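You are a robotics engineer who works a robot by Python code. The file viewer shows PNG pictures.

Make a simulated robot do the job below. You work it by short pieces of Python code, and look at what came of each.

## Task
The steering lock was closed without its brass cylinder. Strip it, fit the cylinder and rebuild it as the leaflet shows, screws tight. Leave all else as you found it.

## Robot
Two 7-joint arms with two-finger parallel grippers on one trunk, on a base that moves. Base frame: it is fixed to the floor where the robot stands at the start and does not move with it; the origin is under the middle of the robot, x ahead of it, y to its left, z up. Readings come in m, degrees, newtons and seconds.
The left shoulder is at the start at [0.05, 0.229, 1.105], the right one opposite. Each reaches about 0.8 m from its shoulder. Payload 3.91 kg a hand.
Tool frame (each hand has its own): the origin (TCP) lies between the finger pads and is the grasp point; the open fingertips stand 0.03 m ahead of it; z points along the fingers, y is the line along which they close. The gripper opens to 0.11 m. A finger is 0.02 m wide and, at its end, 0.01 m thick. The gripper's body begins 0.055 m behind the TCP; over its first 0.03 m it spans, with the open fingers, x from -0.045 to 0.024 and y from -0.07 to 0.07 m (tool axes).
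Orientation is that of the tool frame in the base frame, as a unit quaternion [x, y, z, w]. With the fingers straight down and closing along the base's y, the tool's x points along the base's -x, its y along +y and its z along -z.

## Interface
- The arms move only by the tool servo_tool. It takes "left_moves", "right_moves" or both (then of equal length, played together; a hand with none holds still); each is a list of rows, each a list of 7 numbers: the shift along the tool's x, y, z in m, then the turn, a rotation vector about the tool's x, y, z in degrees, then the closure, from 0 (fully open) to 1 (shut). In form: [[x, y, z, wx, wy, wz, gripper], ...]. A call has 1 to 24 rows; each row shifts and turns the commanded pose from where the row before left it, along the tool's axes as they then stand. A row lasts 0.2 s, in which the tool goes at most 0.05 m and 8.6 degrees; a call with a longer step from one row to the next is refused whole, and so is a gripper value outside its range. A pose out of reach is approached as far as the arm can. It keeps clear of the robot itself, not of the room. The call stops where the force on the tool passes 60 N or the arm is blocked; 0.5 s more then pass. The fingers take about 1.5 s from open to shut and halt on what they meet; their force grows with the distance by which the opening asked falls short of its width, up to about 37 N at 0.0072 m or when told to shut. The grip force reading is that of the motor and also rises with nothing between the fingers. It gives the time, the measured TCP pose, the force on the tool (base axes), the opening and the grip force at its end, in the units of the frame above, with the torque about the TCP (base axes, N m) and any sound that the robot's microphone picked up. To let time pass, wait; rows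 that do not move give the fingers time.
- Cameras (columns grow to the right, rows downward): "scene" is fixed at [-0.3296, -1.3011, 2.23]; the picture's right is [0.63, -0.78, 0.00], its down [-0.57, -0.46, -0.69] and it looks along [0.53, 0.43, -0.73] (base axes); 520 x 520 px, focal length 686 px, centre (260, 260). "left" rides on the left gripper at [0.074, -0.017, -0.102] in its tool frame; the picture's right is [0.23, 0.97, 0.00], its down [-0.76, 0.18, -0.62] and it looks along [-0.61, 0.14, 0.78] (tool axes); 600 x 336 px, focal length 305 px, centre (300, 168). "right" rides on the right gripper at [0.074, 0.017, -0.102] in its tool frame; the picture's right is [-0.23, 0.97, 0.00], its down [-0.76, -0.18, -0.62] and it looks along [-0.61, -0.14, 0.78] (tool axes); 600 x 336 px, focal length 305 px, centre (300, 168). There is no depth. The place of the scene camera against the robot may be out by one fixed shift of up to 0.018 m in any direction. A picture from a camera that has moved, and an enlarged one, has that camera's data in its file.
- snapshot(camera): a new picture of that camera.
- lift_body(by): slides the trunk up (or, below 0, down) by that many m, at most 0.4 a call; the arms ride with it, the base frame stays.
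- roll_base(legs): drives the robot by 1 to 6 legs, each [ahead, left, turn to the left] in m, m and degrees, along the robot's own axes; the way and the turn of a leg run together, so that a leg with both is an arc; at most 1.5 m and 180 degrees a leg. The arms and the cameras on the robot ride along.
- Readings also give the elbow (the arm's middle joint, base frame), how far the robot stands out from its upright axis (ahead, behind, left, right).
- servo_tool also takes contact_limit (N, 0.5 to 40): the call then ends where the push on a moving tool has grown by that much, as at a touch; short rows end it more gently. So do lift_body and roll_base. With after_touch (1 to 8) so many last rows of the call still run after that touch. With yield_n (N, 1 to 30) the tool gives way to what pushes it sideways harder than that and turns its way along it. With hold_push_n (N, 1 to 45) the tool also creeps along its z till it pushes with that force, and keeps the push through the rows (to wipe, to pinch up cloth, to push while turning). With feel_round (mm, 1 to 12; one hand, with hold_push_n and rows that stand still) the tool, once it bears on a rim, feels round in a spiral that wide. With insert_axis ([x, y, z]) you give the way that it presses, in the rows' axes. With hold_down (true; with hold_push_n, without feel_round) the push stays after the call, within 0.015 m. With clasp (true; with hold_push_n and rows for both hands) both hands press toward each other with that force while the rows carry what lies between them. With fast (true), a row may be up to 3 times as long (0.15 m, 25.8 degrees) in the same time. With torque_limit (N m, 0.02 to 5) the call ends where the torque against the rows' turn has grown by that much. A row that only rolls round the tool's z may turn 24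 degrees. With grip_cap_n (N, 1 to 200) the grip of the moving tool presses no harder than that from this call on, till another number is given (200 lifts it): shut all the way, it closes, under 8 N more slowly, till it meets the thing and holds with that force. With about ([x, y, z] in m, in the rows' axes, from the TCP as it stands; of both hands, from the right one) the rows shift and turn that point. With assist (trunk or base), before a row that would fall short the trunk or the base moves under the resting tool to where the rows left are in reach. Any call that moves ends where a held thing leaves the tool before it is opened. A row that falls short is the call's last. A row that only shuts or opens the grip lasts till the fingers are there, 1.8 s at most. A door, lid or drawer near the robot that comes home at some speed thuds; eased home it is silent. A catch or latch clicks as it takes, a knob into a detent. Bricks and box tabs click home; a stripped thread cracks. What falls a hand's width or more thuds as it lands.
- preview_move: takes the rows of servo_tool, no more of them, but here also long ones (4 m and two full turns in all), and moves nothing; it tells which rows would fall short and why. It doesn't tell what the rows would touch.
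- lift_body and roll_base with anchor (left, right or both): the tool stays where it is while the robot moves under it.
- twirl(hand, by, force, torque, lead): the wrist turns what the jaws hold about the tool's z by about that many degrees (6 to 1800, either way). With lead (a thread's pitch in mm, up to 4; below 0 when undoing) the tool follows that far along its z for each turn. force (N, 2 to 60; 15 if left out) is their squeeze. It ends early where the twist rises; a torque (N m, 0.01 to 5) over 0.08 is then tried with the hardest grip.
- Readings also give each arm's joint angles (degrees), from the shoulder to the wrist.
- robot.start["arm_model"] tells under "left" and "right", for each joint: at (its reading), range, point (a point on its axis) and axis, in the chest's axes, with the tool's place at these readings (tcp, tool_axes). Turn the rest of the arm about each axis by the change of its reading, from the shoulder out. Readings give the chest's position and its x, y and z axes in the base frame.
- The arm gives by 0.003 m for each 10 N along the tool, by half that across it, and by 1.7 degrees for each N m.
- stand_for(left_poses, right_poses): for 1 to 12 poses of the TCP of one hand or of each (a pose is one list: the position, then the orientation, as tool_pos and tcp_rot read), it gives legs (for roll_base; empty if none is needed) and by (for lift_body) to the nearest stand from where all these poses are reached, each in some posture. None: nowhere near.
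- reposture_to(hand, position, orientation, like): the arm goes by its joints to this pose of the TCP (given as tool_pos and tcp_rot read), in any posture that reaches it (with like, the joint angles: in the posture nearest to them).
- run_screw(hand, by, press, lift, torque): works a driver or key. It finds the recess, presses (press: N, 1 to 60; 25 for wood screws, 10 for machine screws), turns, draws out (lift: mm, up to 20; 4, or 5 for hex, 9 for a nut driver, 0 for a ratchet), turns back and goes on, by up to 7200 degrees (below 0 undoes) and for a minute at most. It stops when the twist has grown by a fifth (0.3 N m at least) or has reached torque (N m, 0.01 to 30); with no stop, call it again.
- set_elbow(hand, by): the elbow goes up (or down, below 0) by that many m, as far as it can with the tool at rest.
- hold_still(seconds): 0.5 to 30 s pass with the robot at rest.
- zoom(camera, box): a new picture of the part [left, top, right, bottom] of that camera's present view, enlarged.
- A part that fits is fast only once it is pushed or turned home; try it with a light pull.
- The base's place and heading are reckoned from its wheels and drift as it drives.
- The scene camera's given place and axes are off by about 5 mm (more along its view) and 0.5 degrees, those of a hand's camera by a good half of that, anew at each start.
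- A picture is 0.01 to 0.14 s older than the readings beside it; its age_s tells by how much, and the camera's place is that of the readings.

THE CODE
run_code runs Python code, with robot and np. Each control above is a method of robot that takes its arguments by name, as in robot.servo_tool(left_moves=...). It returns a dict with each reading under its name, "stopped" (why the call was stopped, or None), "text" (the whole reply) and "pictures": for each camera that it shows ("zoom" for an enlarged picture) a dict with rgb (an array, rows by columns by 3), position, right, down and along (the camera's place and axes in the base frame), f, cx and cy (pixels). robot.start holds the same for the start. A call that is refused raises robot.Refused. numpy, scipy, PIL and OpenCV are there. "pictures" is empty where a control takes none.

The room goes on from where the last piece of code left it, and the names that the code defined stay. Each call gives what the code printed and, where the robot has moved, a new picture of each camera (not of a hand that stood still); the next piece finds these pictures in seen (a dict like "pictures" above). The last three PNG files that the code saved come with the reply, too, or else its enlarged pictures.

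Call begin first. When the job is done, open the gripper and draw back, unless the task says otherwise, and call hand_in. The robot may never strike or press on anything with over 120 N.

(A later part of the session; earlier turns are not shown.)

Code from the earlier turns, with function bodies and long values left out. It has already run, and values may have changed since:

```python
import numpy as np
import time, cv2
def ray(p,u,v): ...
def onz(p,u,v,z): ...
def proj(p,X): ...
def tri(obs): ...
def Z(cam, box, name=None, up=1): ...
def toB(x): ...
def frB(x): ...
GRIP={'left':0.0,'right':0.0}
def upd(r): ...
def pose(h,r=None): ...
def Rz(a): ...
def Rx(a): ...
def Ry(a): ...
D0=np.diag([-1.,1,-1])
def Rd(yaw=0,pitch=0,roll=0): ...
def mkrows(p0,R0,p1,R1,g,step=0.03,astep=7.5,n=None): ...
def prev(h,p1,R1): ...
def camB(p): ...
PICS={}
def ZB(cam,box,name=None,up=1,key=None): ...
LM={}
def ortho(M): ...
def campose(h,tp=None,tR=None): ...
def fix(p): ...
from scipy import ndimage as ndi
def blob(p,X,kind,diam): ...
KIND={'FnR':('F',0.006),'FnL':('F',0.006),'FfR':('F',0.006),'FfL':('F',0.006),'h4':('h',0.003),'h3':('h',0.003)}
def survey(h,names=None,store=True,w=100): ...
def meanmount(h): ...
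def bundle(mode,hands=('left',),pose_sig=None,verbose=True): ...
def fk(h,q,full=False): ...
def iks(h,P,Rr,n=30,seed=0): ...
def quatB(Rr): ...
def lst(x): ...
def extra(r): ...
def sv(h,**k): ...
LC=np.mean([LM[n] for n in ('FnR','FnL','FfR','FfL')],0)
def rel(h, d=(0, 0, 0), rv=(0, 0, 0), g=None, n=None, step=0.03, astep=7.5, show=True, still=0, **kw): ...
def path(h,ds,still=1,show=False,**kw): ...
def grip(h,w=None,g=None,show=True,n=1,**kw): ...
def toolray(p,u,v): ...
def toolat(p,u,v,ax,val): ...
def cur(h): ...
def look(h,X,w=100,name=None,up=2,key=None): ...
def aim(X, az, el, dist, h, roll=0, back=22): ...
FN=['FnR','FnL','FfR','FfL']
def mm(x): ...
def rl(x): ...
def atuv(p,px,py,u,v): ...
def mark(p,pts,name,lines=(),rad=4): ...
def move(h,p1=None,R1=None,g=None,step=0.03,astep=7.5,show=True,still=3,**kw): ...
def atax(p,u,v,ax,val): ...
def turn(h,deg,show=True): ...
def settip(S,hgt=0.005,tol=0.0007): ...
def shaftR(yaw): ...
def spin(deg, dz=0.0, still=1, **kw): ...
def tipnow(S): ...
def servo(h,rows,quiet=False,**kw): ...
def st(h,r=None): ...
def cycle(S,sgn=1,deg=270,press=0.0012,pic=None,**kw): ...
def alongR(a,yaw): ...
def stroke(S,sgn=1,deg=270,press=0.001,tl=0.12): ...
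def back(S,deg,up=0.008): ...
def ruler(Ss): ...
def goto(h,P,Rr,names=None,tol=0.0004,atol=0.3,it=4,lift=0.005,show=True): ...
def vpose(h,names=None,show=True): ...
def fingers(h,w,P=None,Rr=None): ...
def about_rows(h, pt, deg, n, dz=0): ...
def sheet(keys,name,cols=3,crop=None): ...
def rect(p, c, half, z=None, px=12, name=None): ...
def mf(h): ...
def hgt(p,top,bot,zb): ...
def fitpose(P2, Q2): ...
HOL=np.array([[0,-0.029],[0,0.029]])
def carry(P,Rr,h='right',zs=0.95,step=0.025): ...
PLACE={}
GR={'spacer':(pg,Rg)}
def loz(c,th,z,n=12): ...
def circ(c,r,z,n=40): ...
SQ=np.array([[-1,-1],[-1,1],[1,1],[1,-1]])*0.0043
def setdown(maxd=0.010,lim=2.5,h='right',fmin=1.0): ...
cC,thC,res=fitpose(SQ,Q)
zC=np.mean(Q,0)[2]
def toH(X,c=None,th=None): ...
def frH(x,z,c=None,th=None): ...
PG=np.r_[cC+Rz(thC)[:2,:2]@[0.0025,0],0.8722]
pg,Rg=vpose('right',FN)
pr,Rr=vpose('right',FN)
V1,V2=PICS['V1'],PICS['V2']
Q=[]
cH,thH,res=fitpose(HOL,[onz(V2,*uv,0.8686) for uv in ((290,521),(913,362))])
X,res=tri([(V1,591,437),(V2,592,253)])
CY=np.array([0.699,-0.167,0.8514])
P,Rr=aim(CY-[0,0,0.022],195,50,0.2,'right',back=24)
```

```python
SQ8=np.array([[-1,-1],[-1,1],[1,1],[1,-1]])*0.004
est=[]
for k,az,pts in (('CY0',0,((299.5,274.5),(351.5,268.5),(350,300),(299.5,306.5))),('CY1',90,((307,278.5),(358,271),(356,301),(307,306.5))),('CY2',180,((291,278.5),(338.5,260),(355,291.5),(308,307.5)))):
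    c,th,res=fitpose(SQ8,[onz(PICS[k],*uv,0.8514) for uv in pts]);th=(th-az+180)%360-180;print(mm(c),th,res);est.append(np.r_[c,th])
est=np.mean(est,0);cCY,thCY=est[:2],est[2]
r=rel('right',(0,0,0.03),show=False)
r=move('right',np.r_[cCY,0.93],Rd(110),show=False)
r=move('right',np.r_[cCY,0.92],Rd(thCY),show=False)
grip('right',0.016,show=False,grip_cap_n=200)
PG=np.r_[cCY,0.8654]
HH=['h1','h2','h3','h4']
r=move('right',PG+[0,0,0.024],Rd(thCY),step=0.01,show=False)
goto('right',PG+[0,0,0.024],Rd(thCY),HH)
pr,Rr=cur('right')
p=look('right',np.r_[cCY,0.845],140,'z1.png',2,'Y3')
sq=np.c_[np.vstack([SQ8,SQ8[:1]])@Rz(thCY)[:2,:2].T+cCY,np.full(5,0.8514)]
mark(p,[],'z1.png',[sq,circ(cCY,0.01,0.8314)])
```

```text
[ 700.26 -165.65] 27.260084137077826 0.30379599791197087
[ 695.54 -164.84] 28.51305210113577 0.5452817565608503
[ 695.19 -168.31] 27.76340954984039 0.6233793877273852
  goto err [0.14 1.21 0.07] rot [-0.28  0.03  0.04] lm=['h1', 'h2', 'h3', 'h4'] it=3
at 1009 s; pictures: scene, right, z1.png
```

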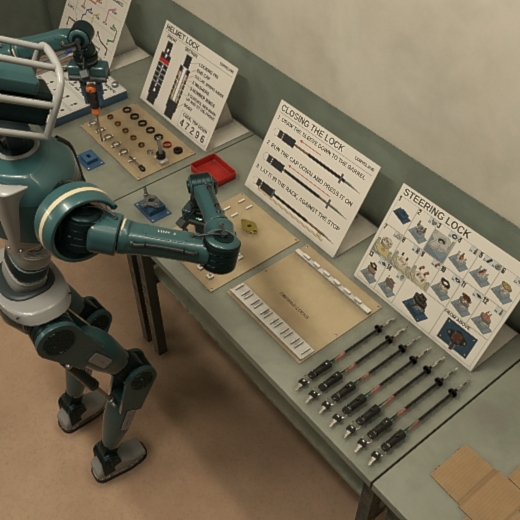

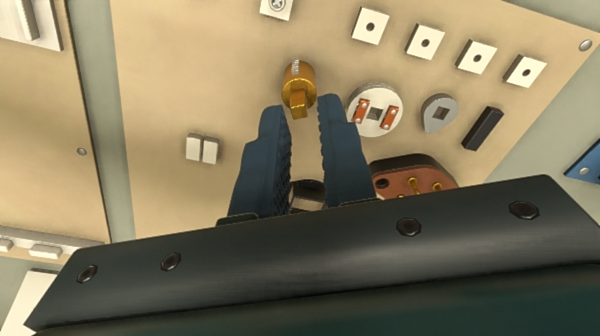

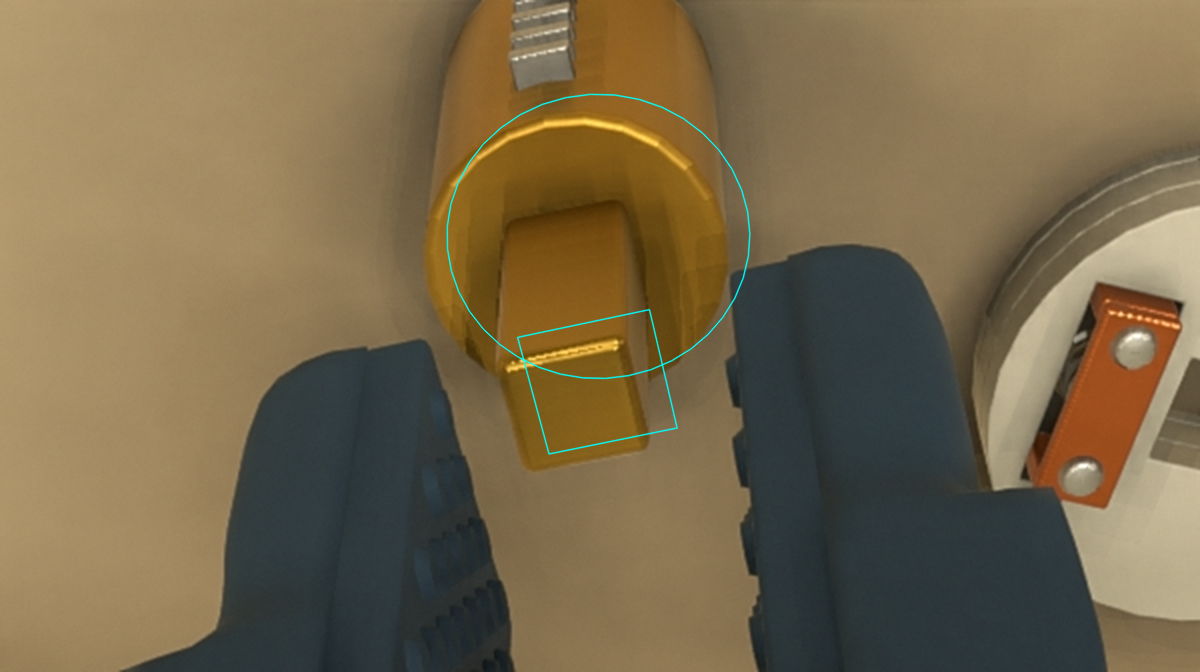

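```python
cs={'CY0':((299.5,274.5),(351.5,268.5),(350,300),(299.5,306.5)),'CY1':((307,278.5),(358,271),(356,301),(307,306.5)),'CY2':((291,278.5),(338.5,260),(355,291.5),(308,307.5)),'Y3':((501,368),(623,340),(650,446),(528,471))}
def diagx(q):
    q=np.array(q,float);A_=np.c_[q[2]-q[0],q[1]-q[3]];t=np.linalg.solve(A_,q[1]-q[0]);return q[0]+t[0]*(q[2]-q[0])
X,res=tri([(PICS[k],*diagx(cs[k])) for k in cs]);print(mm(X),res*1000)
for k,az in (('CY0',0),('CY1',90),('CY2',180),('Y3',0)):
    Q=[onz(PICS[k],*uv,X[2]) for uv in cs[k]];c,th,res=fitpose(SQ8,Q);print(mm(c),(th-az+180)%360-180,res,mm(np.linalg.norm(Q[0]-Q[1])))
cCY=X[:2];zCYtop=X[2]
Xs,res=tri([(PICS['Y3'],577,255),(PICS['CY0'],305,182.5),(PICS['CY1'],313.5,186),(PICS['CY2'],307,192)]);print('shoulder',mm(Xs),res*1000)
mark(PICS['Y3'],[],'z1.png',[np.c_[np.vstack([SQ8,SQ8[:1]])*0.95@Rz(thCY)[:2,:2].T+cCY,np.full(5,zCYtop)],circ(cCY,0.0098,Xs[2])])
```

```text
[ 697.58 -167.54  853.9 ] [0.1 0.  0.  0. ]
[ 697.53 -167.58] 27.26008413707794 0.41811827296611703 7.48
[ 697.49 -167.54] 28.51305210113577 0.6521908912965335 7.49
[ 697.63 -167.66] 27.763409549840787 0.7141055409816133 7.4
[ 697.61 -167.51] 28.18842527713474 0.5397464107770311 7.38
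shoulder [ 697.51 -167.62  833.44] [0.1 0.1 0.1 0.2]
at 1009 s; pictures: z1.png
```

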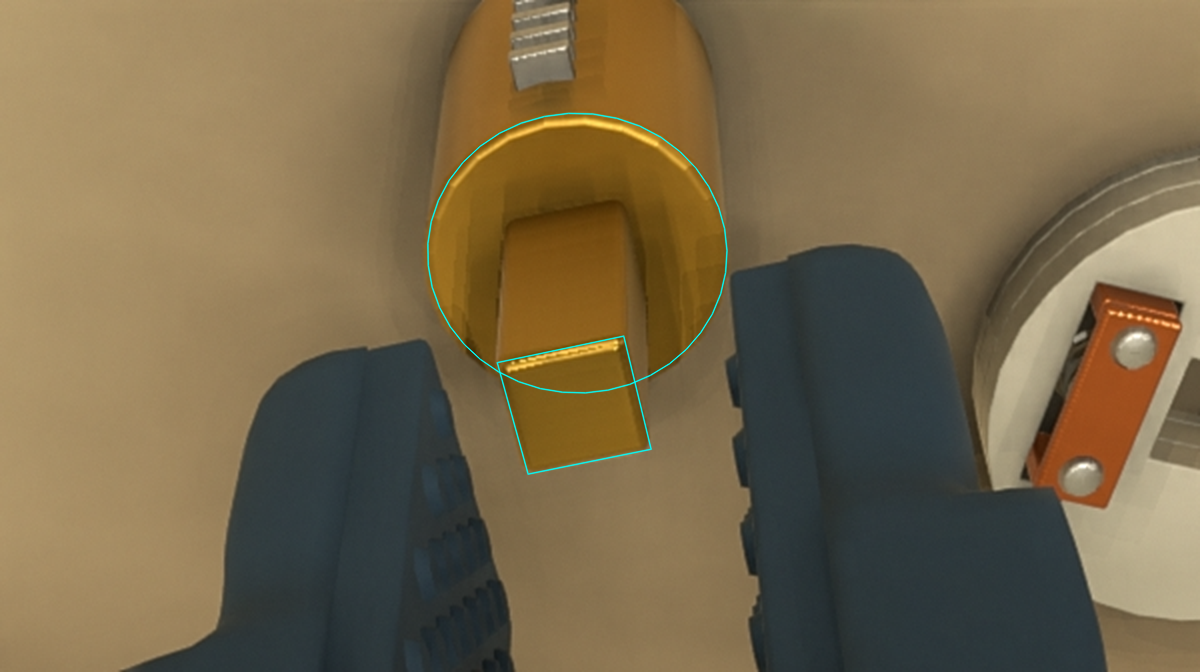

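```python
thCY=28.0
PG=np.r_[cCY,0.8675]
goto('right',PG+[0,0,0.020],Rd(thCY),HH,tol=0.00035,it=6)
r=rel('right',(0,0,PG[2]-cur('right')[0][2]),step=0.005,contact_limit=4,still=2)
pg,Rg=vpose('right',HH);print(mm(pg-PG))
grip('right',0,grip_cap_n=7,n=2)
grip('right',0,grip_cap_n=20,n=2)
pg,Rg=vpose('right',HH);GR['cyl']=(pg,Rg)
r=rel('right',(0,0,0.06),step=0.008,still=3);print(mf('right'))
pr,Rr=vpose('right',HH)
p=look('right',pr+Rr@[0,0,0.04],140,'z1.png',2,'Y3')
CYo=Rg.T@(np.r_[cCY,0.8035]-pg);print(mm(CYo))
def tcirc(pr,Rr,c,r,z): return pr+circ(c,r,z)@Rr.T
mark(p,[],'z1.png',[tcirc(pr,Rr,[CYo[0],0],0.0098,CYo[2]-0.030),tcirc(pr,Rr,[CYo[0],0],0.0098,CYo[2])])
```

```text
goto err [ 0.15  0.65 -0.03] rot [-0.37  0.03 -0.09] lm=['h1', 'h2', 'h3', 'h4'] it=5
right p=[ 697.2 -167.6  867.6] ypr=[27.9  0.2 -0.3] F=[-1.2  0.4 -0.2] M=[-0.02  0.04  0.  ] open=15.7 gf=0.0
  vis right p=[ 697.1  -167.23  867.32] ypr=[27.91  0.17 -0.33] n=['h1', 'h2', 'h3', 'h4'] res=0.01 corr=[ 0.2  0.3 -0.4]
[-0.47  0.31 -0.18]
right p=[ 697.4 -167.7  867.4] ypr=[27.9  0.2 -0.3] F=[0.9 0.1 0.2] M=[0.04 0.02 0.  ] open=7.3 gf=18.8
right p=[ 697.5 -167.7  867.4] ypr=[27.9  0.2 -0.3] F=[-0.   0.1 -0.2] M=[-0.01 -0.02 -0.01] open=7.3 gf=18.3
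  vis right p=[ 697.33 -167.29  867.13] ypr=[27.9   0.17 -0.33] n=['h1', 'h2', 'h3', 'h4'] res=0.01 corr=[ 0.1  0.3 -0.4]
right p=[ 698.2 -167.3  927.1] ypr=[27.9  0.2 -0.3] F=[ 0.5  0.1 -0.4] M=[ 0.03 -0.   -0.01] open=7.3 gf=18.4
[-0.2  0.7 -0.3]
  vis right p=[ 697.45 -167.27  927.6 ] ypr=[27.88  0.18 -0.31] n=['h1', 'h2', 'h3', 'h4'] res=0.01 corr=[ 0.1 -0.2  0. ]
[-0.29  0.02 63.63]
at 1022 s; pictures: scene, right, z1.png
```

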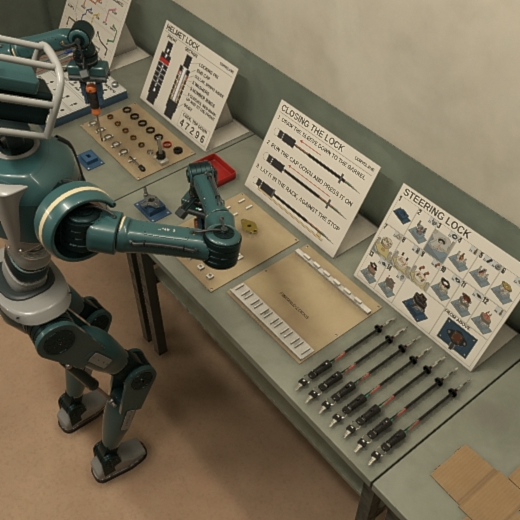

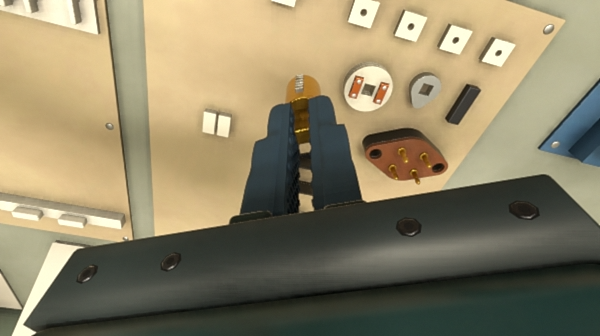

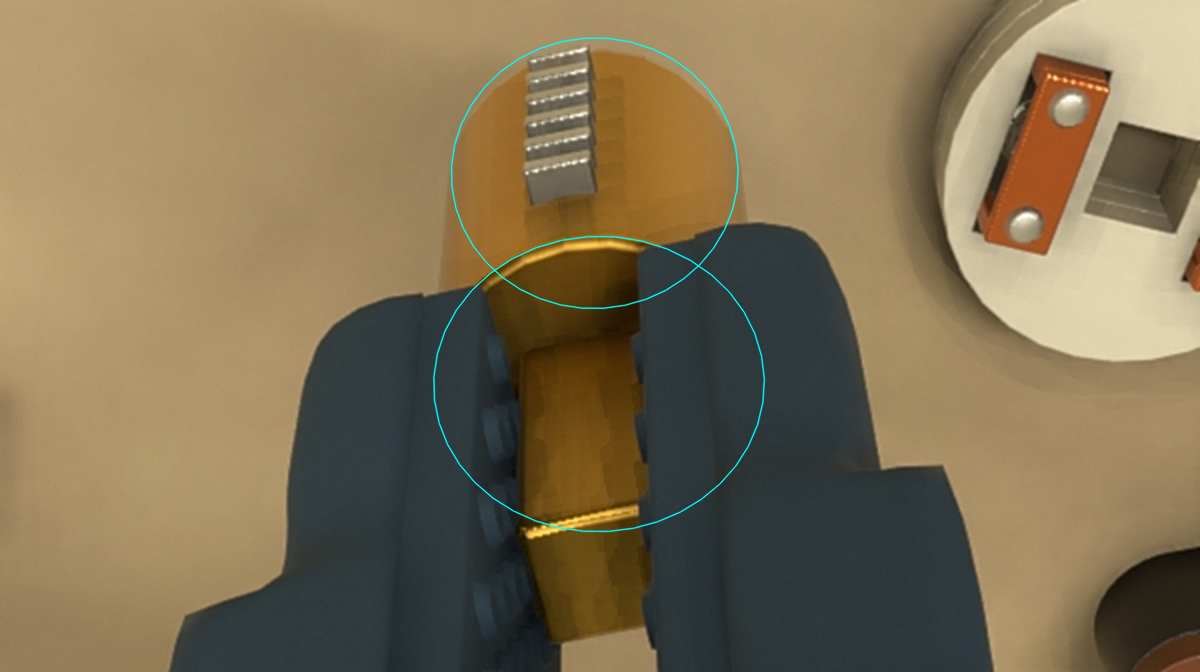

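```python
cBore=LC[:2]+np.array([0.1,-0.68])/1e3
RI=Rd(2.6)
PI=np.r_[cBore,0.839]-RI@np.array([CYo[0]-0.0001,0,CYo[2]])
carry(PI+[0,0,0.02],RI,zs=0.96)
r=move('right',PI+[0,0,0.004],RI,step=0.005,show=False)
goto('right',PI+[0,0,0.004],RI,FN,tol=0.0003,atol=0.25,it=6)
pr,Rr=cur('right')
p=look('right',np.r_[cBore,0.845],140,'z1.png',2,'Y3')
mark(p,[],'z1.png',[circ(cBore,0.01047,0.839),tcirc(pr,Rr,[CYo[0],0],0.0098,CYo[2])])
```

```text
right p=[689.1 112.7 922.6] ypr=[ 2.7 -0.2 -0.4] F=[-0.3 -0.3 -1.1] M=[-0.02 -0.01  0.02] open=7.3 gf=18.0
  goto err [-0.08 -0.2  -0.41] rot [ 0.02 -0.07  0.04] lm=['FnR', 'FnL'] it=5
at 1036 s; pictures: scene, right, z1.png
```

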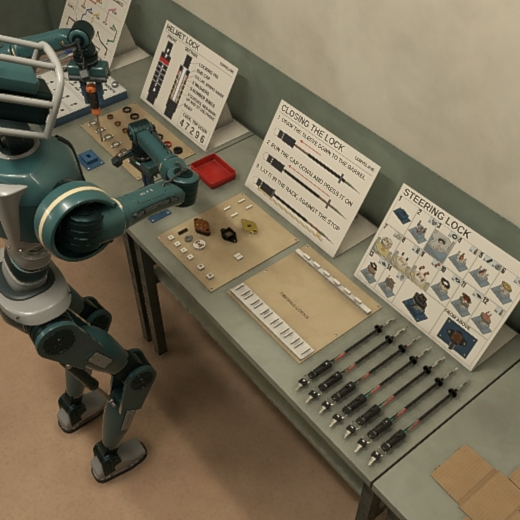

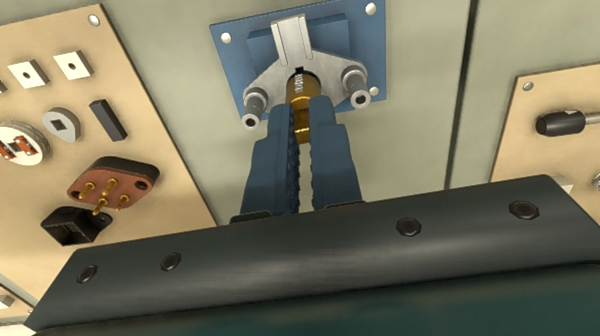

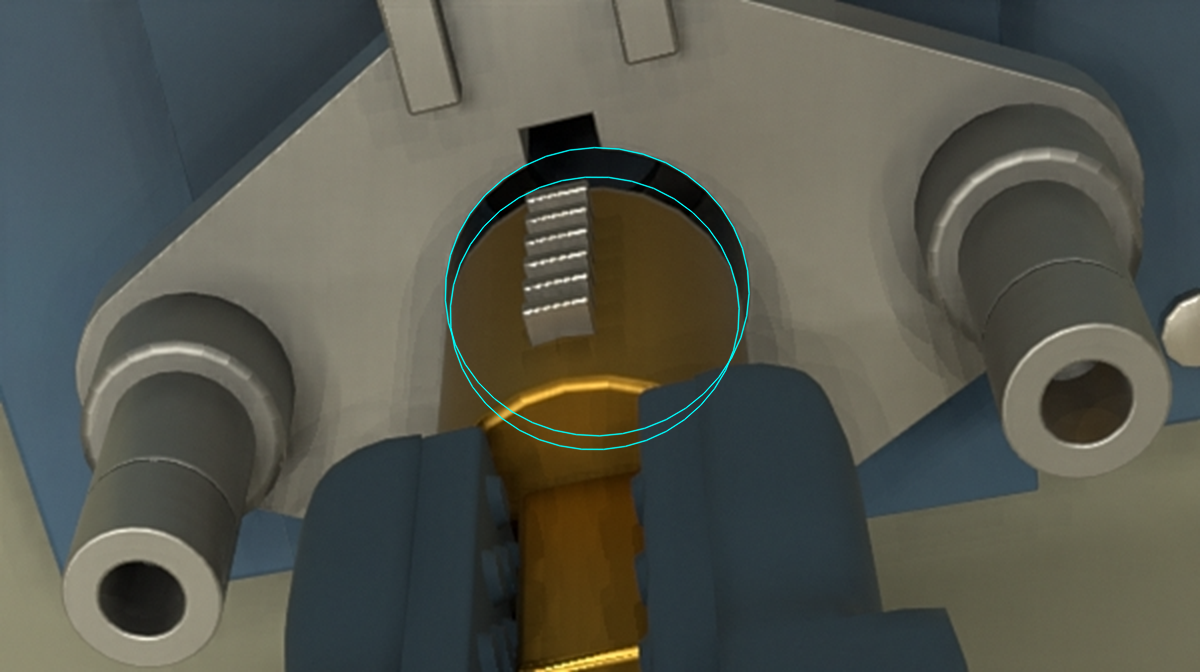

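```python
r=rel('right',(-0.0002,0.0001,-0.012),step=0.002,contact_limit=3,still=0)
servo('right',[[0,0,0,0,0,0,GRIP['right']]]*3);print(mf('right'))
pr,Rr=vpose('right',FN);print(mm(pr-PI))
if pr[2]-PI[2]<-0.004 and not r['stopped']:
    setdown(0.026,3)
    pr,Rr=vpose('right',FN);print(mm(pr-PI))
p=look('right',np.r_[cBore,0.845],200,'z1.png',1,'Y3')
```

```text
right p=[686.9 114.9 894.8] ypr=[ 2.7 -0.2  0. ] F=[ 1.3 -0.1 -1.6] M=[-0.05 -0.01 -0.01] open=7.3 gf=18.4
[ 0.4  0.1 -0.7]
  vis right p=[687.28 114.18 894.67] ypr=[ 2.64 -0.08  0.04] n=['FnR', 'FnL'] res=0.00 corr=[ 0.4 -0.4  0.3]
[-0.26 -0.34 -7.97]
touch right p=[687.  114.  870.7] ypr=[ 2.7 -0.1  0. ] F=[ 0.1 -0.2  2.7] M=[-0.02  0.04  0.  ] open=7.3 gf=18.2 [-0.1 -0.3  2.4]
  vis right p=[687.44 114.87 871.54] ypr=[ 2.63 -0.04  0.06] n=['FnR', 'FnL'] res=0.01 corr=[0.7 0.8 0.4]
[ -0.11   0.35 -31.09]
at 1051 s; pictures: scene, right, z1.png
```

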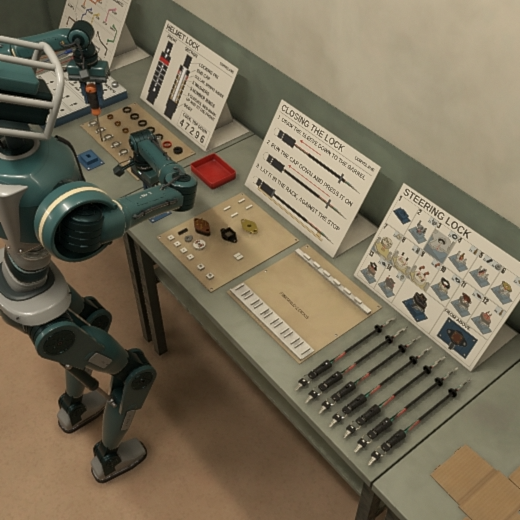

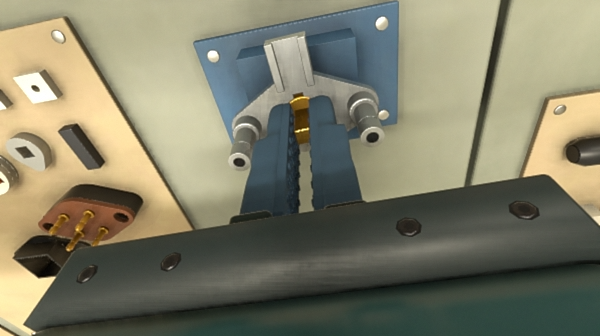

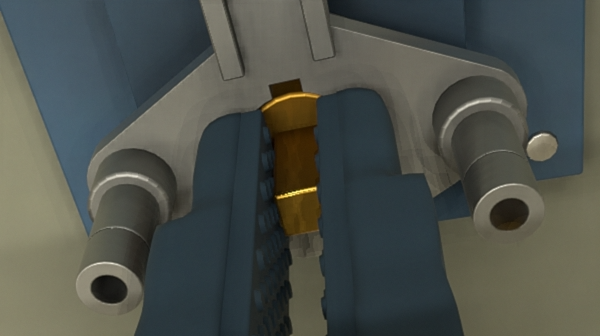

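```python
r=rel('right',(0,0,-0.0018),step=0.0006,still=4);print(mf('right'))
pr,Rr=vpose('right',FN);print(mm(pr-PI))
r=rel('right',(0,0,0.002),step=0.001,still=2);print(mf('right'))
grip('right',0.014,n=2)
r=rel('right',(0,0,0.035),step=0.006,still=2,show=False)
grip('right',0.05,show=False)
vpose('right',FN)
p=look('right',np.r_[cBore,0.85],180,'z1.png',2,'U1')
r=move('right',[LC[0]+0.002,LC[1]-0.02,0.915],Rd(92,-6))
vpose('right',FN)
p=look('right',np.r_[cBore,0.85],180,'z2.png',2,'U2')
```

```text
right p=[687.  114.  870.7] ypr=[ 2.7 -0.1  0. ] F=[-0.1 -0.9  4.9] M=[-0.02  0.06 -0.02] open=7.3 gf=18.4
[ 0.  -0.6  4.7]
  vis right p=[687.45 114.9  871.52] ypr=[ 2.63 -0.04  0.05] n=['FnR', 'FnL'] res=0.01 corr=[0.7 0.8 0.4]
[ -0.1    0.37 -31.11]
right p=[687.  114.  870.7] ypr=[ 2.7 -0.1  0. ] F=[-0.1 -0.5  1.5] M=[0.02 0.02 0.  ] open=7.3 gf=18.2
[-0.3 -0.2  2.2]
right p=[687.5 114.7 869.7] ypr=[ 2.7 -0.1  0. ] F=[-0.2  0.2  1.1] M=[ 0.01 -0.02  0.  ] open=14.4 gf=0.1
  vis right p=[687.56 113.82 905.49] ypr=[ 2.68 -0.04  0.03] n=['FnR', 'FnL'] res=0.01 corr=[ 0.7  0.6 -0.3]
right p=[689.4  96.3 914.7] ypr=[92.3 -6.3 -0. ] F=[ 0.6 -0.4 -0.2] M=[-0.    0.01  0.  ] open=50.2 gf=0.0
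  vis right p=[689.55  96.27 914.45] ypr=[92.14 -6.21  0.06] n=['FnL', 'FfR', 'FfL'] res=0.04 corr=[ 0.4  0.1 -0.3]
at 1060 s; pictures: scene, right, z1.png, z2.png
```

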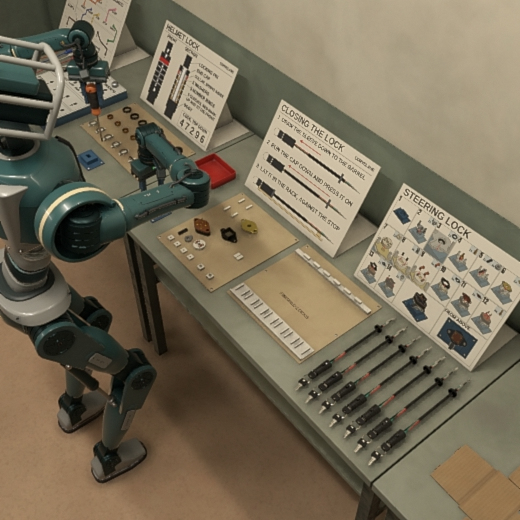

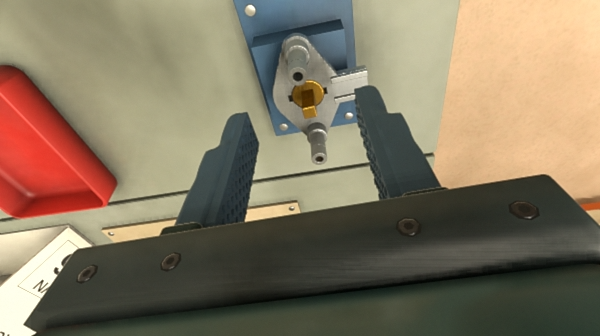

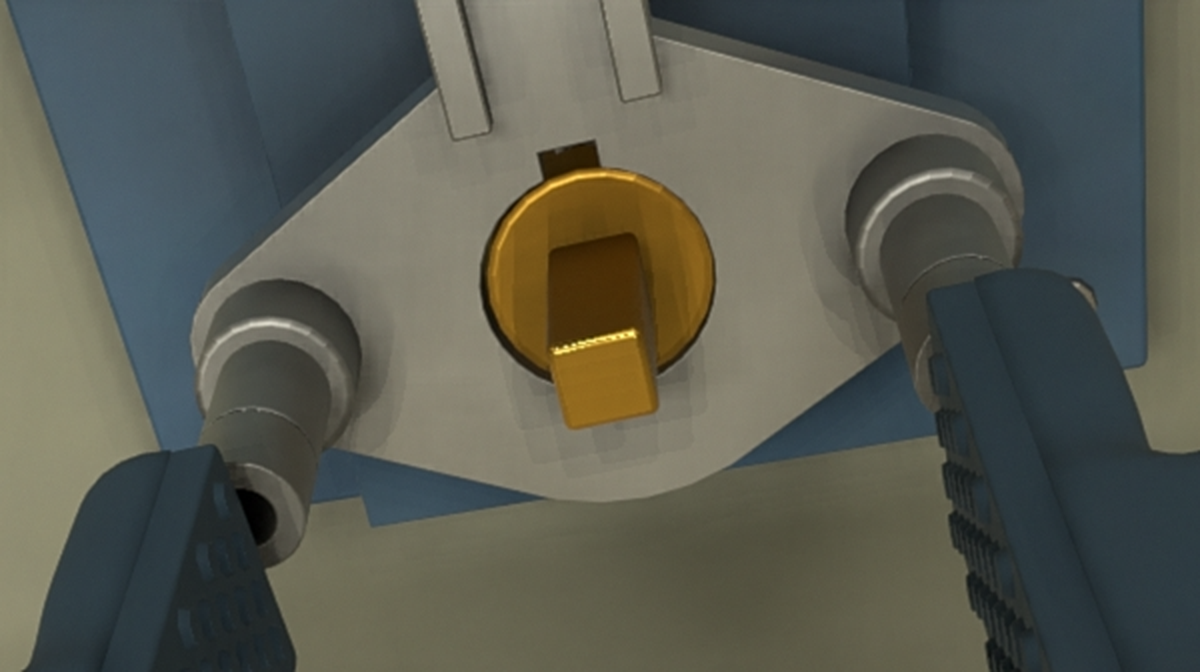

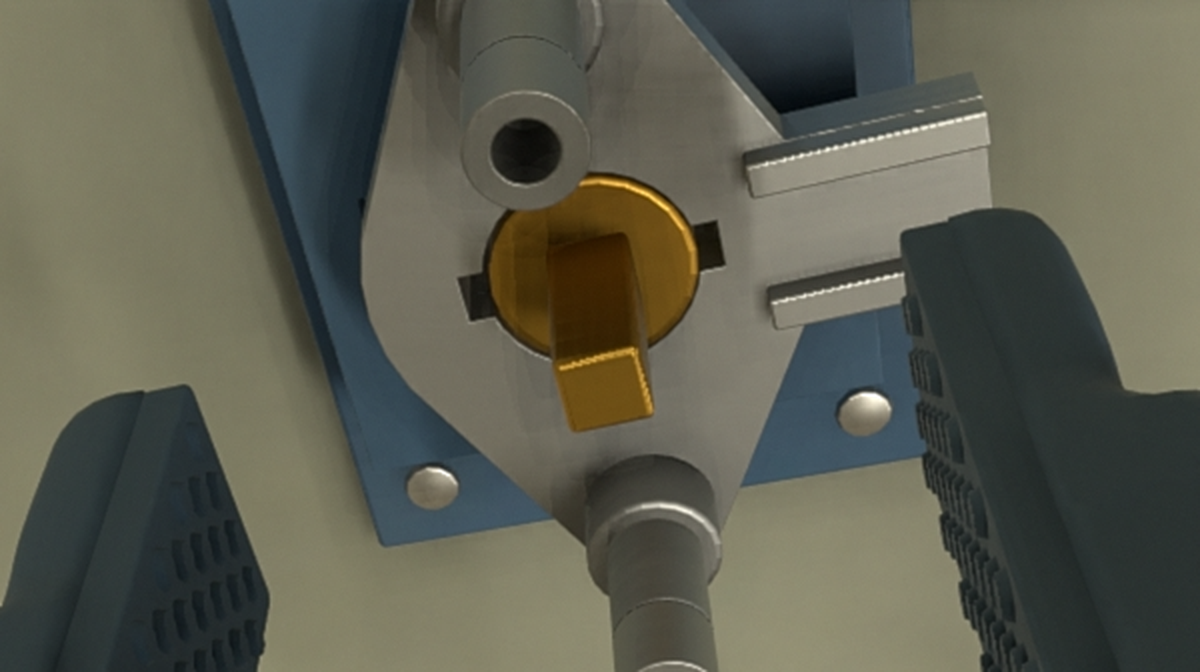

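```python
def shank(obs):
    X,res=tri([(PICS[k],*diagx(q)) for k,az,q in obs]);ths=[]
    for k,az,q in obs:
        c,th,r_=fitpose(SQ8*0.95,[onz(PICS[k],*uv,X[2]) for uv in q]);ths.append((th-az+180)%360-180)
    print('sq',rl(X),res*1000,np.round(ths,2));return X,np.mean(ths)
SK,thS=shank([('U1',0,((551,350),(637,330),(659,410),(569,430))),('U2',90,((557,366),(638,346),(655,414),(571,433)))])
print('post R',rl(onz(PICS['U2'],526,151,0.8686)))
pc_,Rc_=PLACE['cam']
grip('right',0.035,show=False)
PG=np.r_[pc_[:2],0.8367]
carry(PG+[0,0,0.022],Rd(90),zs=0.93)
goto('right',PG+[0,0,0.022],Rd(90),HH,tol=0.0008)
p=look('right',np.r_[PG[:2],0.8107],160,'z1.png',2,'Y3')
```

```text
sq [ -0.09  -0.29 858.14] [0. 0.] [3.36 2.68]
post R [  1.49 -29.59 868.6 ]
right p=[697.9 -69.3 858. ] ypr=[90.   0.2 -0.3] F=[-0.4  0.2  0.1] M=[ 0.   -0.02 -0.01] open=35.5 gf=0.2
  goto err [ 0.62 -0.01  0.02] rot [ 0.14  0.24 -0.21] lm=['h2', 'h3'] it=3
at 1071 s; pictures: scene, right, z1.png
```

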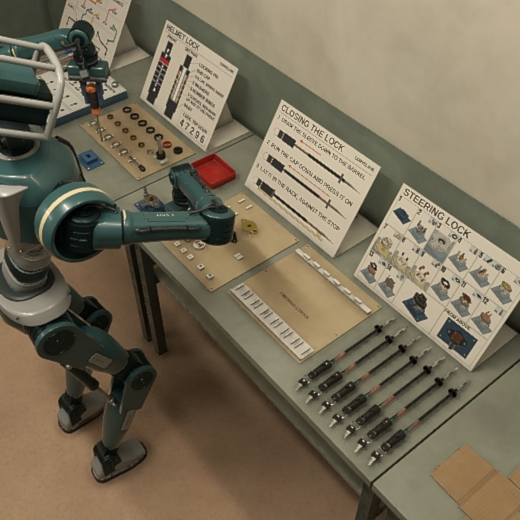

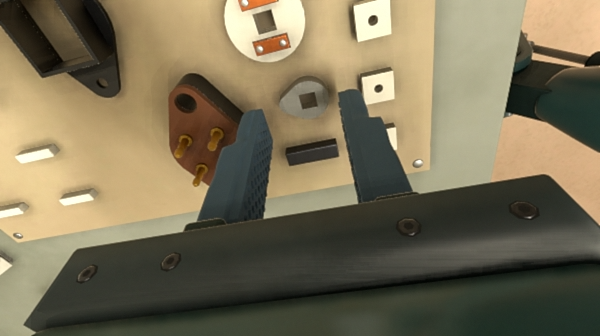

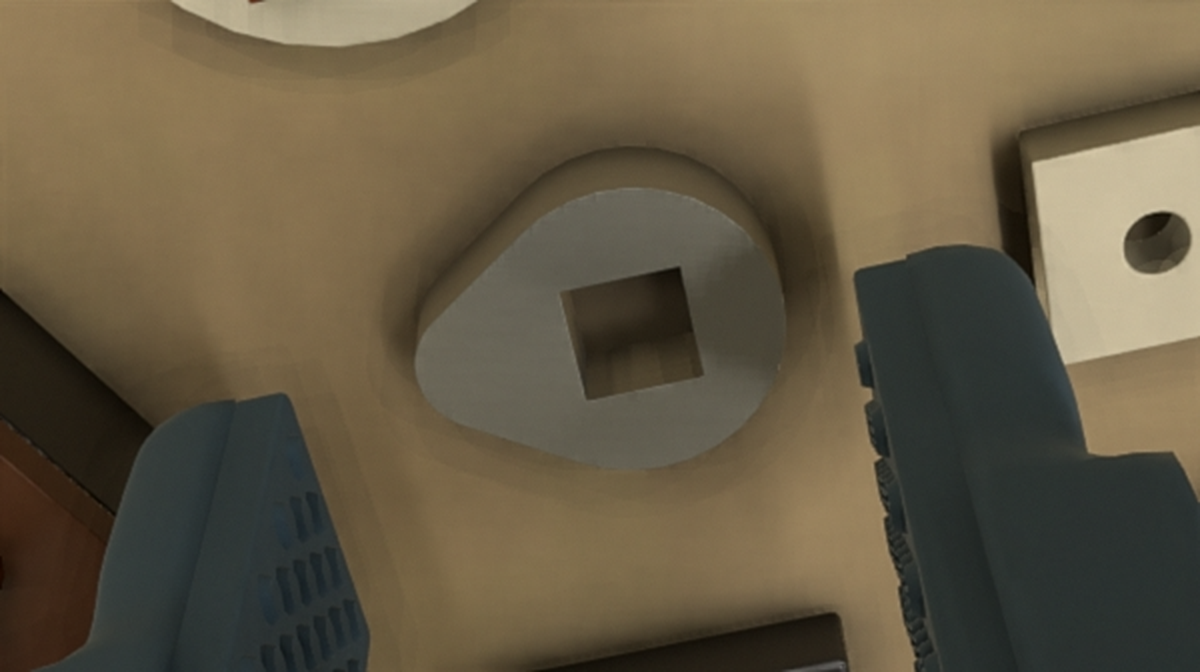

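```python
def sqfit(p,q,z,az,half=0.00435):
    Q=[onz(p,*uv,z) for uv in q];c,th,res=fitpose(SQ/0.0043*half,Q);th=(th-az+180)%360-180
    print('sq',mm(c),round(th,2),'res',round(res,2),'side',mm(np.linalg.norm(Q[0]-Q[1])));return c,th
c,th=sqfit(PICS['Y3'],((559,291),(681,266),(705,375),(586,401)),0.8107,90)
PG=np.r_[c+Rz(th)[:2,:2]@[0.0025,0],0.8367]
goto('right',PG+[0,0,0.014],Rd(90+th),HH,tol=0.0005)
r=rel('right',(0,0,PG[2]-cur('right')[0][2]),step=0.004,contact_limit=4,still=2)
grip('right',0,grip_cap_n=12,n=2)
pg,Rg=vpose('right',HH);print(mm(pg-PG))
r=rel('right',(0,0,0.03),step=0.006,still=3,show=False)
pr,Rr=pose('right')
p=look('right',pr+Rr@[0,0,0.026],130,'z1.png',2,'Y3')
```

```text
sq [695.61 -70.76] -0.31 res 0.13 side 8.86
  goto err [ 0.21 -0.23  0.13] rot [ 0.4  -0.06  0.11] lm=['h2', 'h3'] it=3
right p=[698.  -71.2 836.9] ypr=[89.8 -0.4 -0. ] F=[ 1.1 -0.2 -0.1] M=[ 0.    0.04 -0.02] open=35.5 gf=0.1
right p=[698.1 -71.2 836.9] ypr=[89.6 -0.3 -0.1] F=[-0.2 -0.6  1. ] M=[0.06 0.01 0.03] open=26.1 gf=9.7
  vis right p=[698.45 -70.54 836.42] ypr=[89.53 -0.3  -0.08] n=['h2', 'h3', 'h4'] res=0.02 corr=[ 0.3  0.6 -0.3]
[ 0.34  0.23 -0.28]
at 1081 s; pictures: scene, right, z1.png
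```

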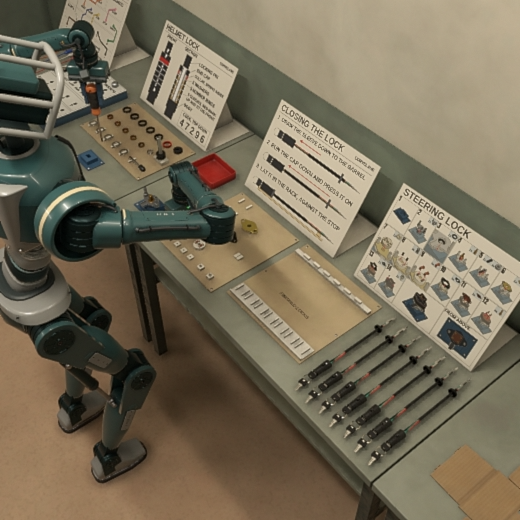

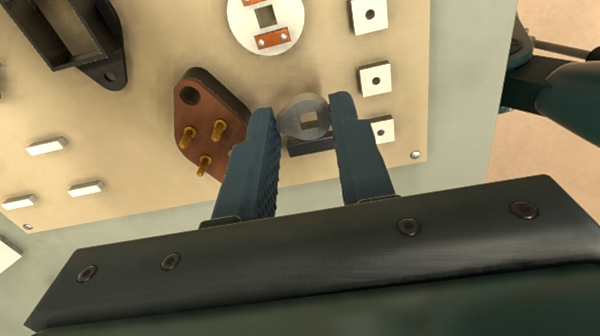

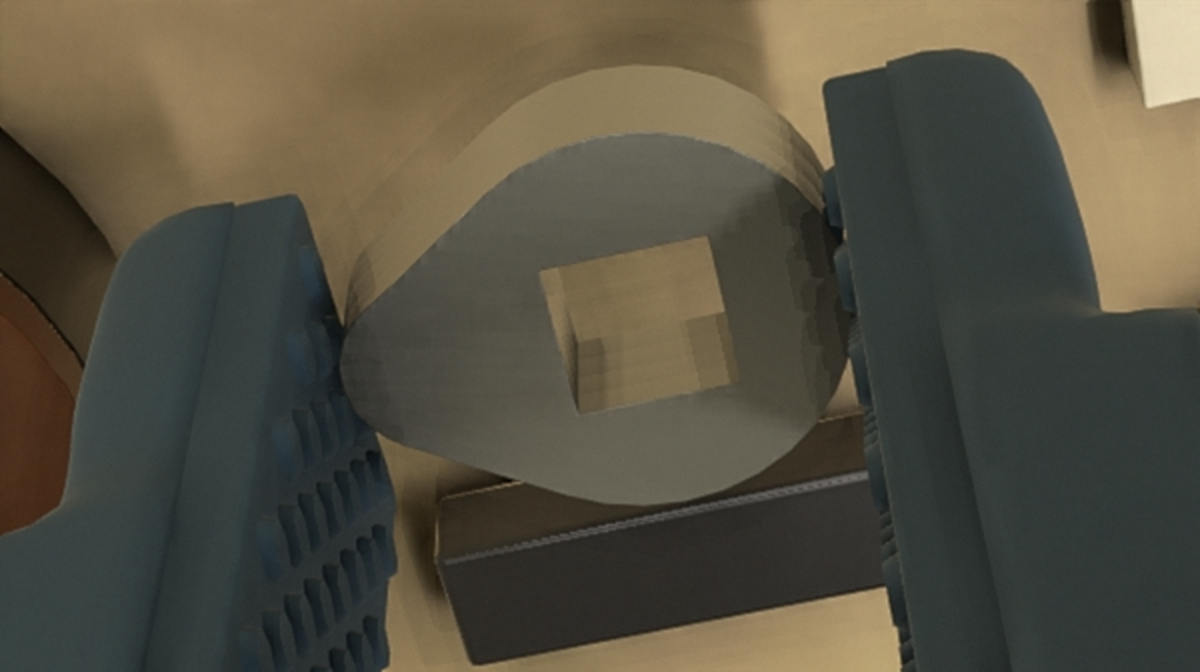

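```python
def inhand(p,q,zt,model):
    Q=np.array([toolat(p,*uv,2,zt) for uv in q]);Qw=Q@D0.T   # as if yaw 0
    c,th,res=fitpose(model,Qw);ct=D0.T@np.r_[c,-zt]
    print('in hand',mm(ct),round(th,2),'res',round(res,2),'span',mm(np.linalg.norm(Q[0]-Q[1])));return ct,th
ct,tht=inhand(PICS['Y3'],((539,272),(708,236),(738,381),(580,415)),0.0257,SQ/0.0043*0.00435)
RI=Rd(90+thS-tht)
PI=SK-RI@np.array([ct[0],ct[1],0.0329])
carry(PI+[0,0,0.025],RI,zs=0.94)
r=move('right',PI+[0,0,0.004],RI,step=0.005,show=False)
goto('right',PI+[0,0,0.004],RI,FN,tol=0.0003,atol=0.4,it=6)
pr,Rr=cur('right')
p=look('right',SK,160,'z1.png',2,'Y4')
def wsq(c,th,half,z): return np.c_[np.vstack([SQ,SQ[:1]])/0.0043*half@Rz(th)[:2,:2].T+c[:2],np.full(5,z)]
mark(p,[frH([0,-0.029],0.8686),frH([0,0.029],0.8686)],'z1.png',[wsq(SK,thS,0.0038,SK[2])])
```

```text
in hand [ 0.12  2.29 25.7 ] 0.41 res 0.11 span 8.88
right p=[691.9 115.1 917.2] ypr=[92.6  0.4 -0.1] F=[-1.3  0.2 -0.1] M=[ 0.03 -0.01  0.  ] open=26.1 gf=9.8
  goto err [ 0.97 -0.08  0.67] rot [ 0.06  0.25 -0.04] lm=[] it=5
at 1095 s; pictures: scene, right, z1.png
```

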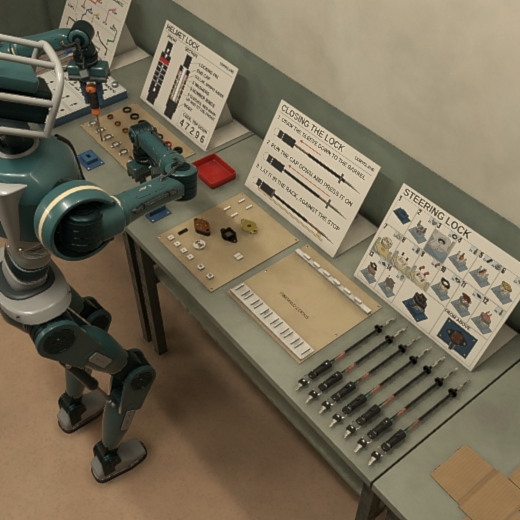

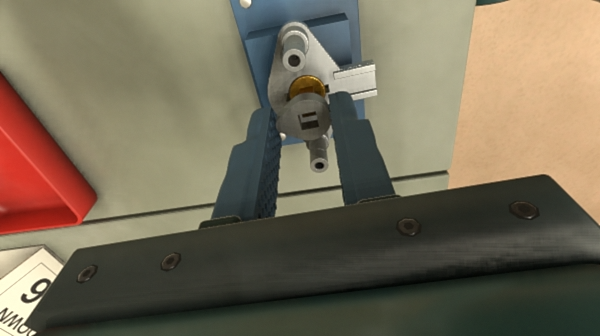

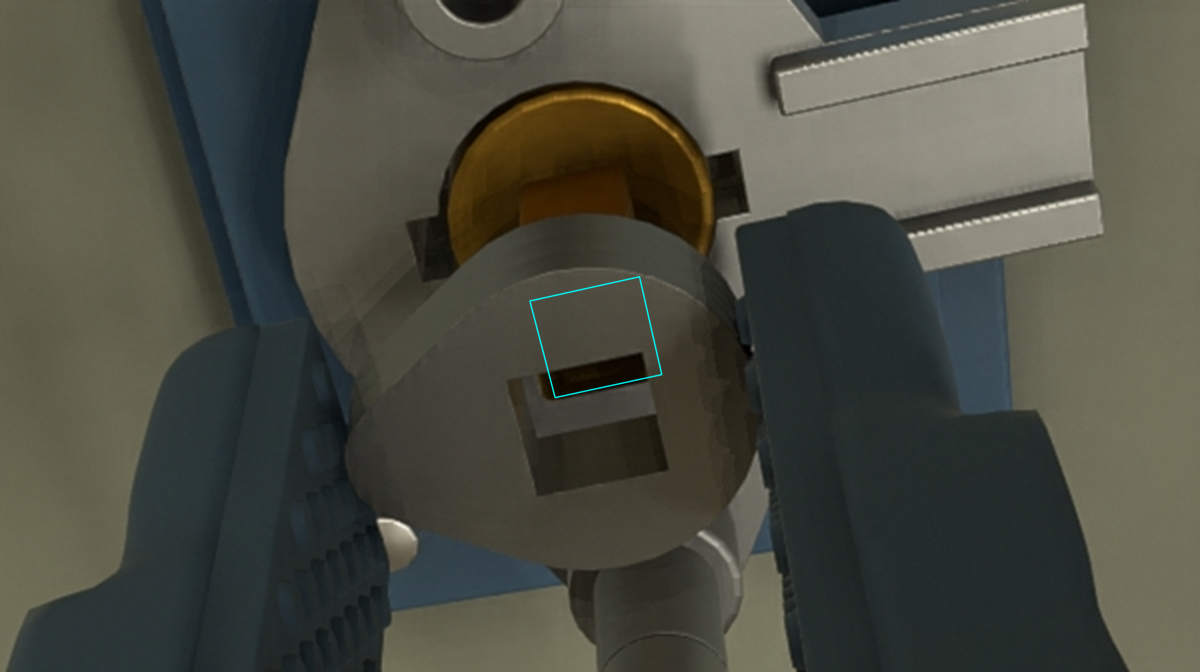

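```python
def circfit(p,X,rads,pols,srch_mm=2.0,nrm=None):
    g=cv2.GaussianBlur(np.log(p['rgb'].astype(np.float32).mean(2)+12),(0,0),1.0)
    t=np.linspace(0,2*np.pi,72,endpoint=False);e=np.c_[np.cos(t),np.sin(t),0*t]
    if nrm is not None: e=e@nrm.T
    sc=p['f']/((X-p['position'])@p['along'])*1e-3
    d=1.3/sc*1e-3
    I=[(proj(p,X+e*(r_-d)),proj(p,X+e*(r_+d)),pl) for r_,pl in zip(rads,pols)]
    def score(S):
        out=np.zeros(len(S))
        for a_,b_,pl in I:
            va=ndi.map_coordinates(g,[(a_[None,:,1]+S[:,1:2]-.5),(a_[None,:,0]+S[:,0:1]-.5)],order=1,mode='nearest')
            vb=ndi.map_coordinates(g,[(b_[None,:,1]+S[:,1:2]-.5),(b_[None,:,0]+S[:,0:1]-.5)],order=1,mode='nearest')
            df=vb-va;df=np.abs(df) if pl==0 else df*pl
            out+=np.tanh(df/0.25).mean(1)
        return out/len(I)
    n=int(srch_mm*sc);S=np.stack(np.meshgrid(np.arange(-n,n+1),np.arange(-n,n+1)),-1).reshape(-1,2).astype(float)
    s=score(S);b=S[s.argmax()]
    S=b+np.stack(np.meshgrid(np.linspace(-1.2,1.2,13),np.linspace(-1.2,1.2,13)),-1).reshape(-1,2);s=score(S)
    return proj(p,X)+S[s.argmax()],s.max()
_blob=blob
def blob(p,X,kind,diam):
    if kind!='P': return _blob(p,X,kind,diam)
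    uv,s=circfit(p,X,[0.00268,0.0049],[1,0],2.5)
    return (0,uv,s/1000) if s>0.45 else None
for k in ('U2','V2','Y1'):
    for nm,x in (('R',[0,-0.029]),('L',[0,0.029])):
        p=PICS[k];X=frH(x,0.8686);uv=proj(p,X)
        if 30<uv[1]<640: uv,s=circfit(p,X,[0.00268,0.0049],[1,0]);print(k,nm,uv,round(s,2),rl(onz(p,*uv,0.8686)))
LM['PR']=np.r_[LC[:2]+np.array([1.45,-29.6])/1e3,0.8686];LM['PL']=np.r_[LC[:2]+np.array([-1.3,28.35])/1e3,0.8686]
KIND['PR']=KIND['PL']=('P',0.005)
print(survey('right',['PR','PL'],store=False).get('d'))
pr,Rr=vpose('right',['PR','PL']);print(mm(pr-PI))
```

```text
U2 R [525.6237 151.8147] 0.73 [  1.54 -29.53 868.6 ]
V2 R [290.3256 521.5679] 0.77 [  1.39 -29.65 868.6 ]
V2 L [912.4588 363.436 ] 0.85 [ -1.24  28.24 868.6 ]
Y1 R [329.5971 463.5236] 0.76 [  1.15 -29.57 868.6 ]
Y1 L [879.931  347.6503] 0.85 [ -0.72  28.39 868.6 ]
{'PR': np.float64(0.81), 'PL': np.float64(0.8)}
  vis right p=[690.31 115.44 894.66] ypr=[92.73 -0.04  0.25] n=['PR', 'PL'] res=0.04 corr=[-0.7  0.4 -1.1]
[0.28 0.29 3.62]
at 1095 s; pictures: 1672_zoom.png, 1673_zoom.png, 1674_zoom.png
```

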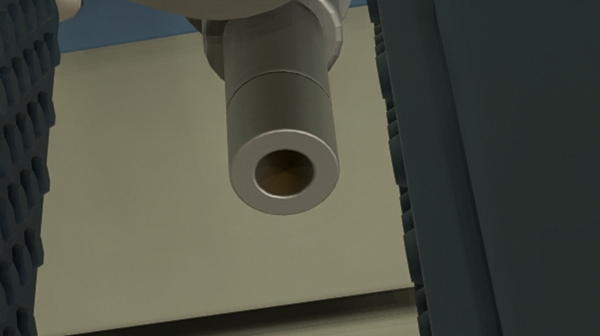

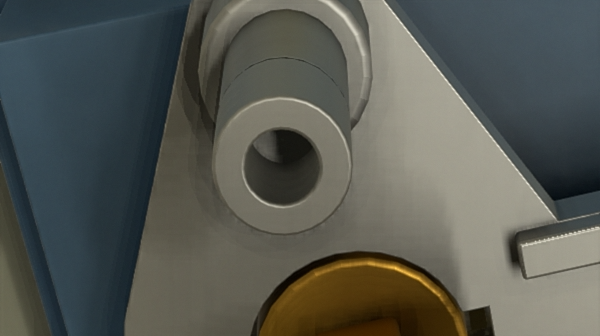

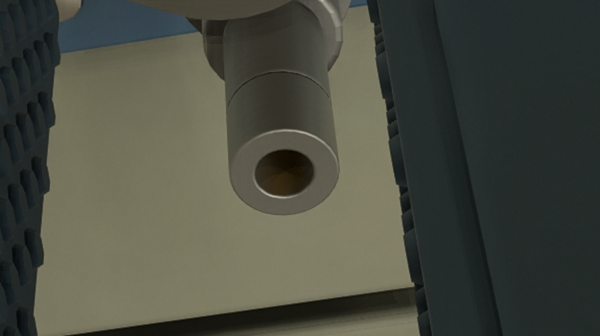

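```python
PP_=['PR','PL']
goto('right',PI+[0,0,0.003],RI,PP_,tol=0.00025,atol=0.4,it=6)
r=rel('right',(0,0,-0.009),step=0.0015,contact_limit=3,still=0)
servo('right',[[0,0,0,0,0,0,GRIP['right']]]*3);print(mf('right'))
pr,Rr=vpose('right',PP_);print(mm(pr-PI))
if pr[2]-PI[2]<-0.003 and not r['stopped']:
    setdown(0.016,3)
    pr,Rr=vpose('right',PP_);print(mm(pr-PI),'cam bottom',mm(pr[2]-0.0329))
p=look('right',SK,200,'z1.png',1,'Y3')
```

```text
goto err [-0.07  0.12 -0.09] rot [-0.11  0.13  0.14] lm=['PR', 'PL'] it=5
right p=[691.6 115.3 885.4] ypr=[92.6  0.1  0.1] F=[-0.   0.2 -0.7] M=[-0.02 -0.02  0.04] open=26.1 gf=10.1
[ 0.1  0.3 -0.2]
  vis right p=[690.18 115.04 885.14] ypr=[92.7   0.11  0.16] n=['PR', 'PL'] res=0.03 corr=[-0.6  0.  -0.4]
[ 0.15 -0.11 -5.9 ]
touch right p=[690.4 114.7 871.8] ypr=[92.6  0.1  0.2] F=[ 0.2 -0.1  2.3] M=[0.   0.04 0.01] open=26.1 gf=9.9 [-0.3 -0.4  2.3]
  vis right p=[689.97 115.22 871.56] ypr=[92.75  0.08  0.24] n=['PR', 'PL'] res=0.04 corr=[0.1 0.2 0.3]
[ -0.06   0.07 -19.48] cam bottom 838.66
at 1111 s; pictures: scene, right, z1.png
```

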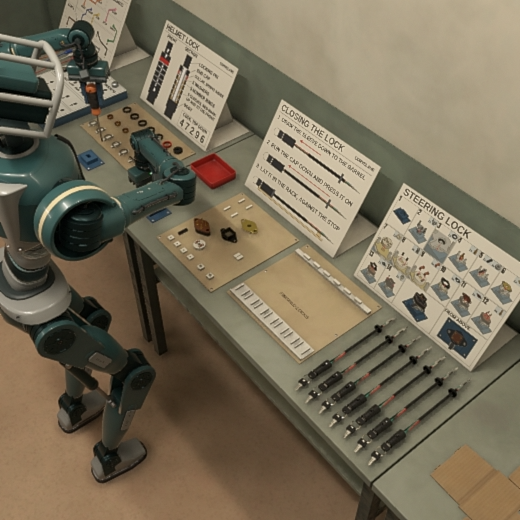

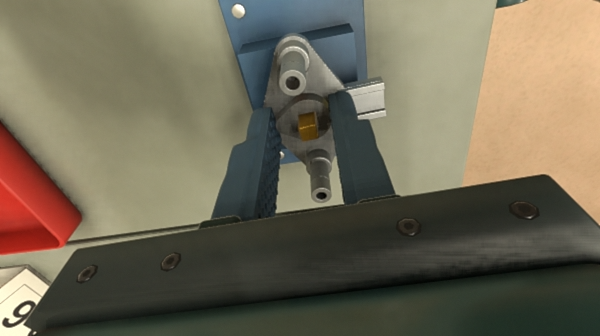

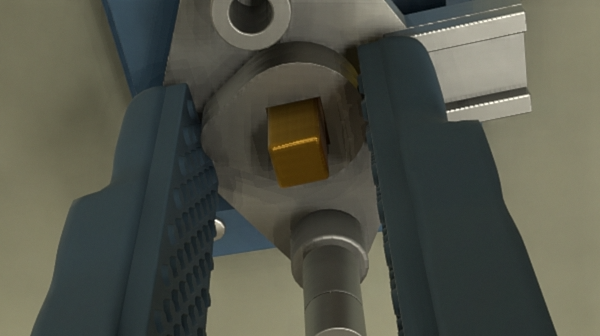

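```python
def release(w,up=0.035,ease=0.0016):
    rel('right',(0,0,ease),still=2,show=False)
    grip('right',w,n=2)
    rel('right',(0,0,up),step=0.005,still=2,show=False)
release(0.033)
vpose('right',PP_,show=False)
p=look('right',SK,200,'z2.png',1,'Y2')
pb_,Rb_=PLACE['bolt']
GRIP['right']=1-0.018/0.11
PG=np.r_[pb_[:2],0.8367]
carry(PG+[0,0,0.022],Rd(0),zs=0.93)
goto('right',PG+[0,0,0.022],Rd(0),HH,tol=0.0008)
p=look('right',np.r_[PG[:2],0.8107],160,'z1.png',2,'Y3')
```

```text
right p=[690.4 114.2 873.1] ypr=[92.6  0.1  0.1] F=[ 0.3  0.3 -0.2] M=[-0.02  0.03 -0.01] open=33.2 gf=0.0
right p=[701.2 -35.4 858.2] ypr=[ 0.   0.1 -0.2] F=[0.8 0.5 0.1] M=[ 0.   -0.02 -0.01] open=18.7 gf=0.0
  goto err [-0.25  0.21 -0.33] rot [-0.01 -0.22 -0.06] lm=['h1', 'h2', 'h3', 'h4'] it=3
at 1125 s; pictures: scene, right, z2.png, z1.png
```

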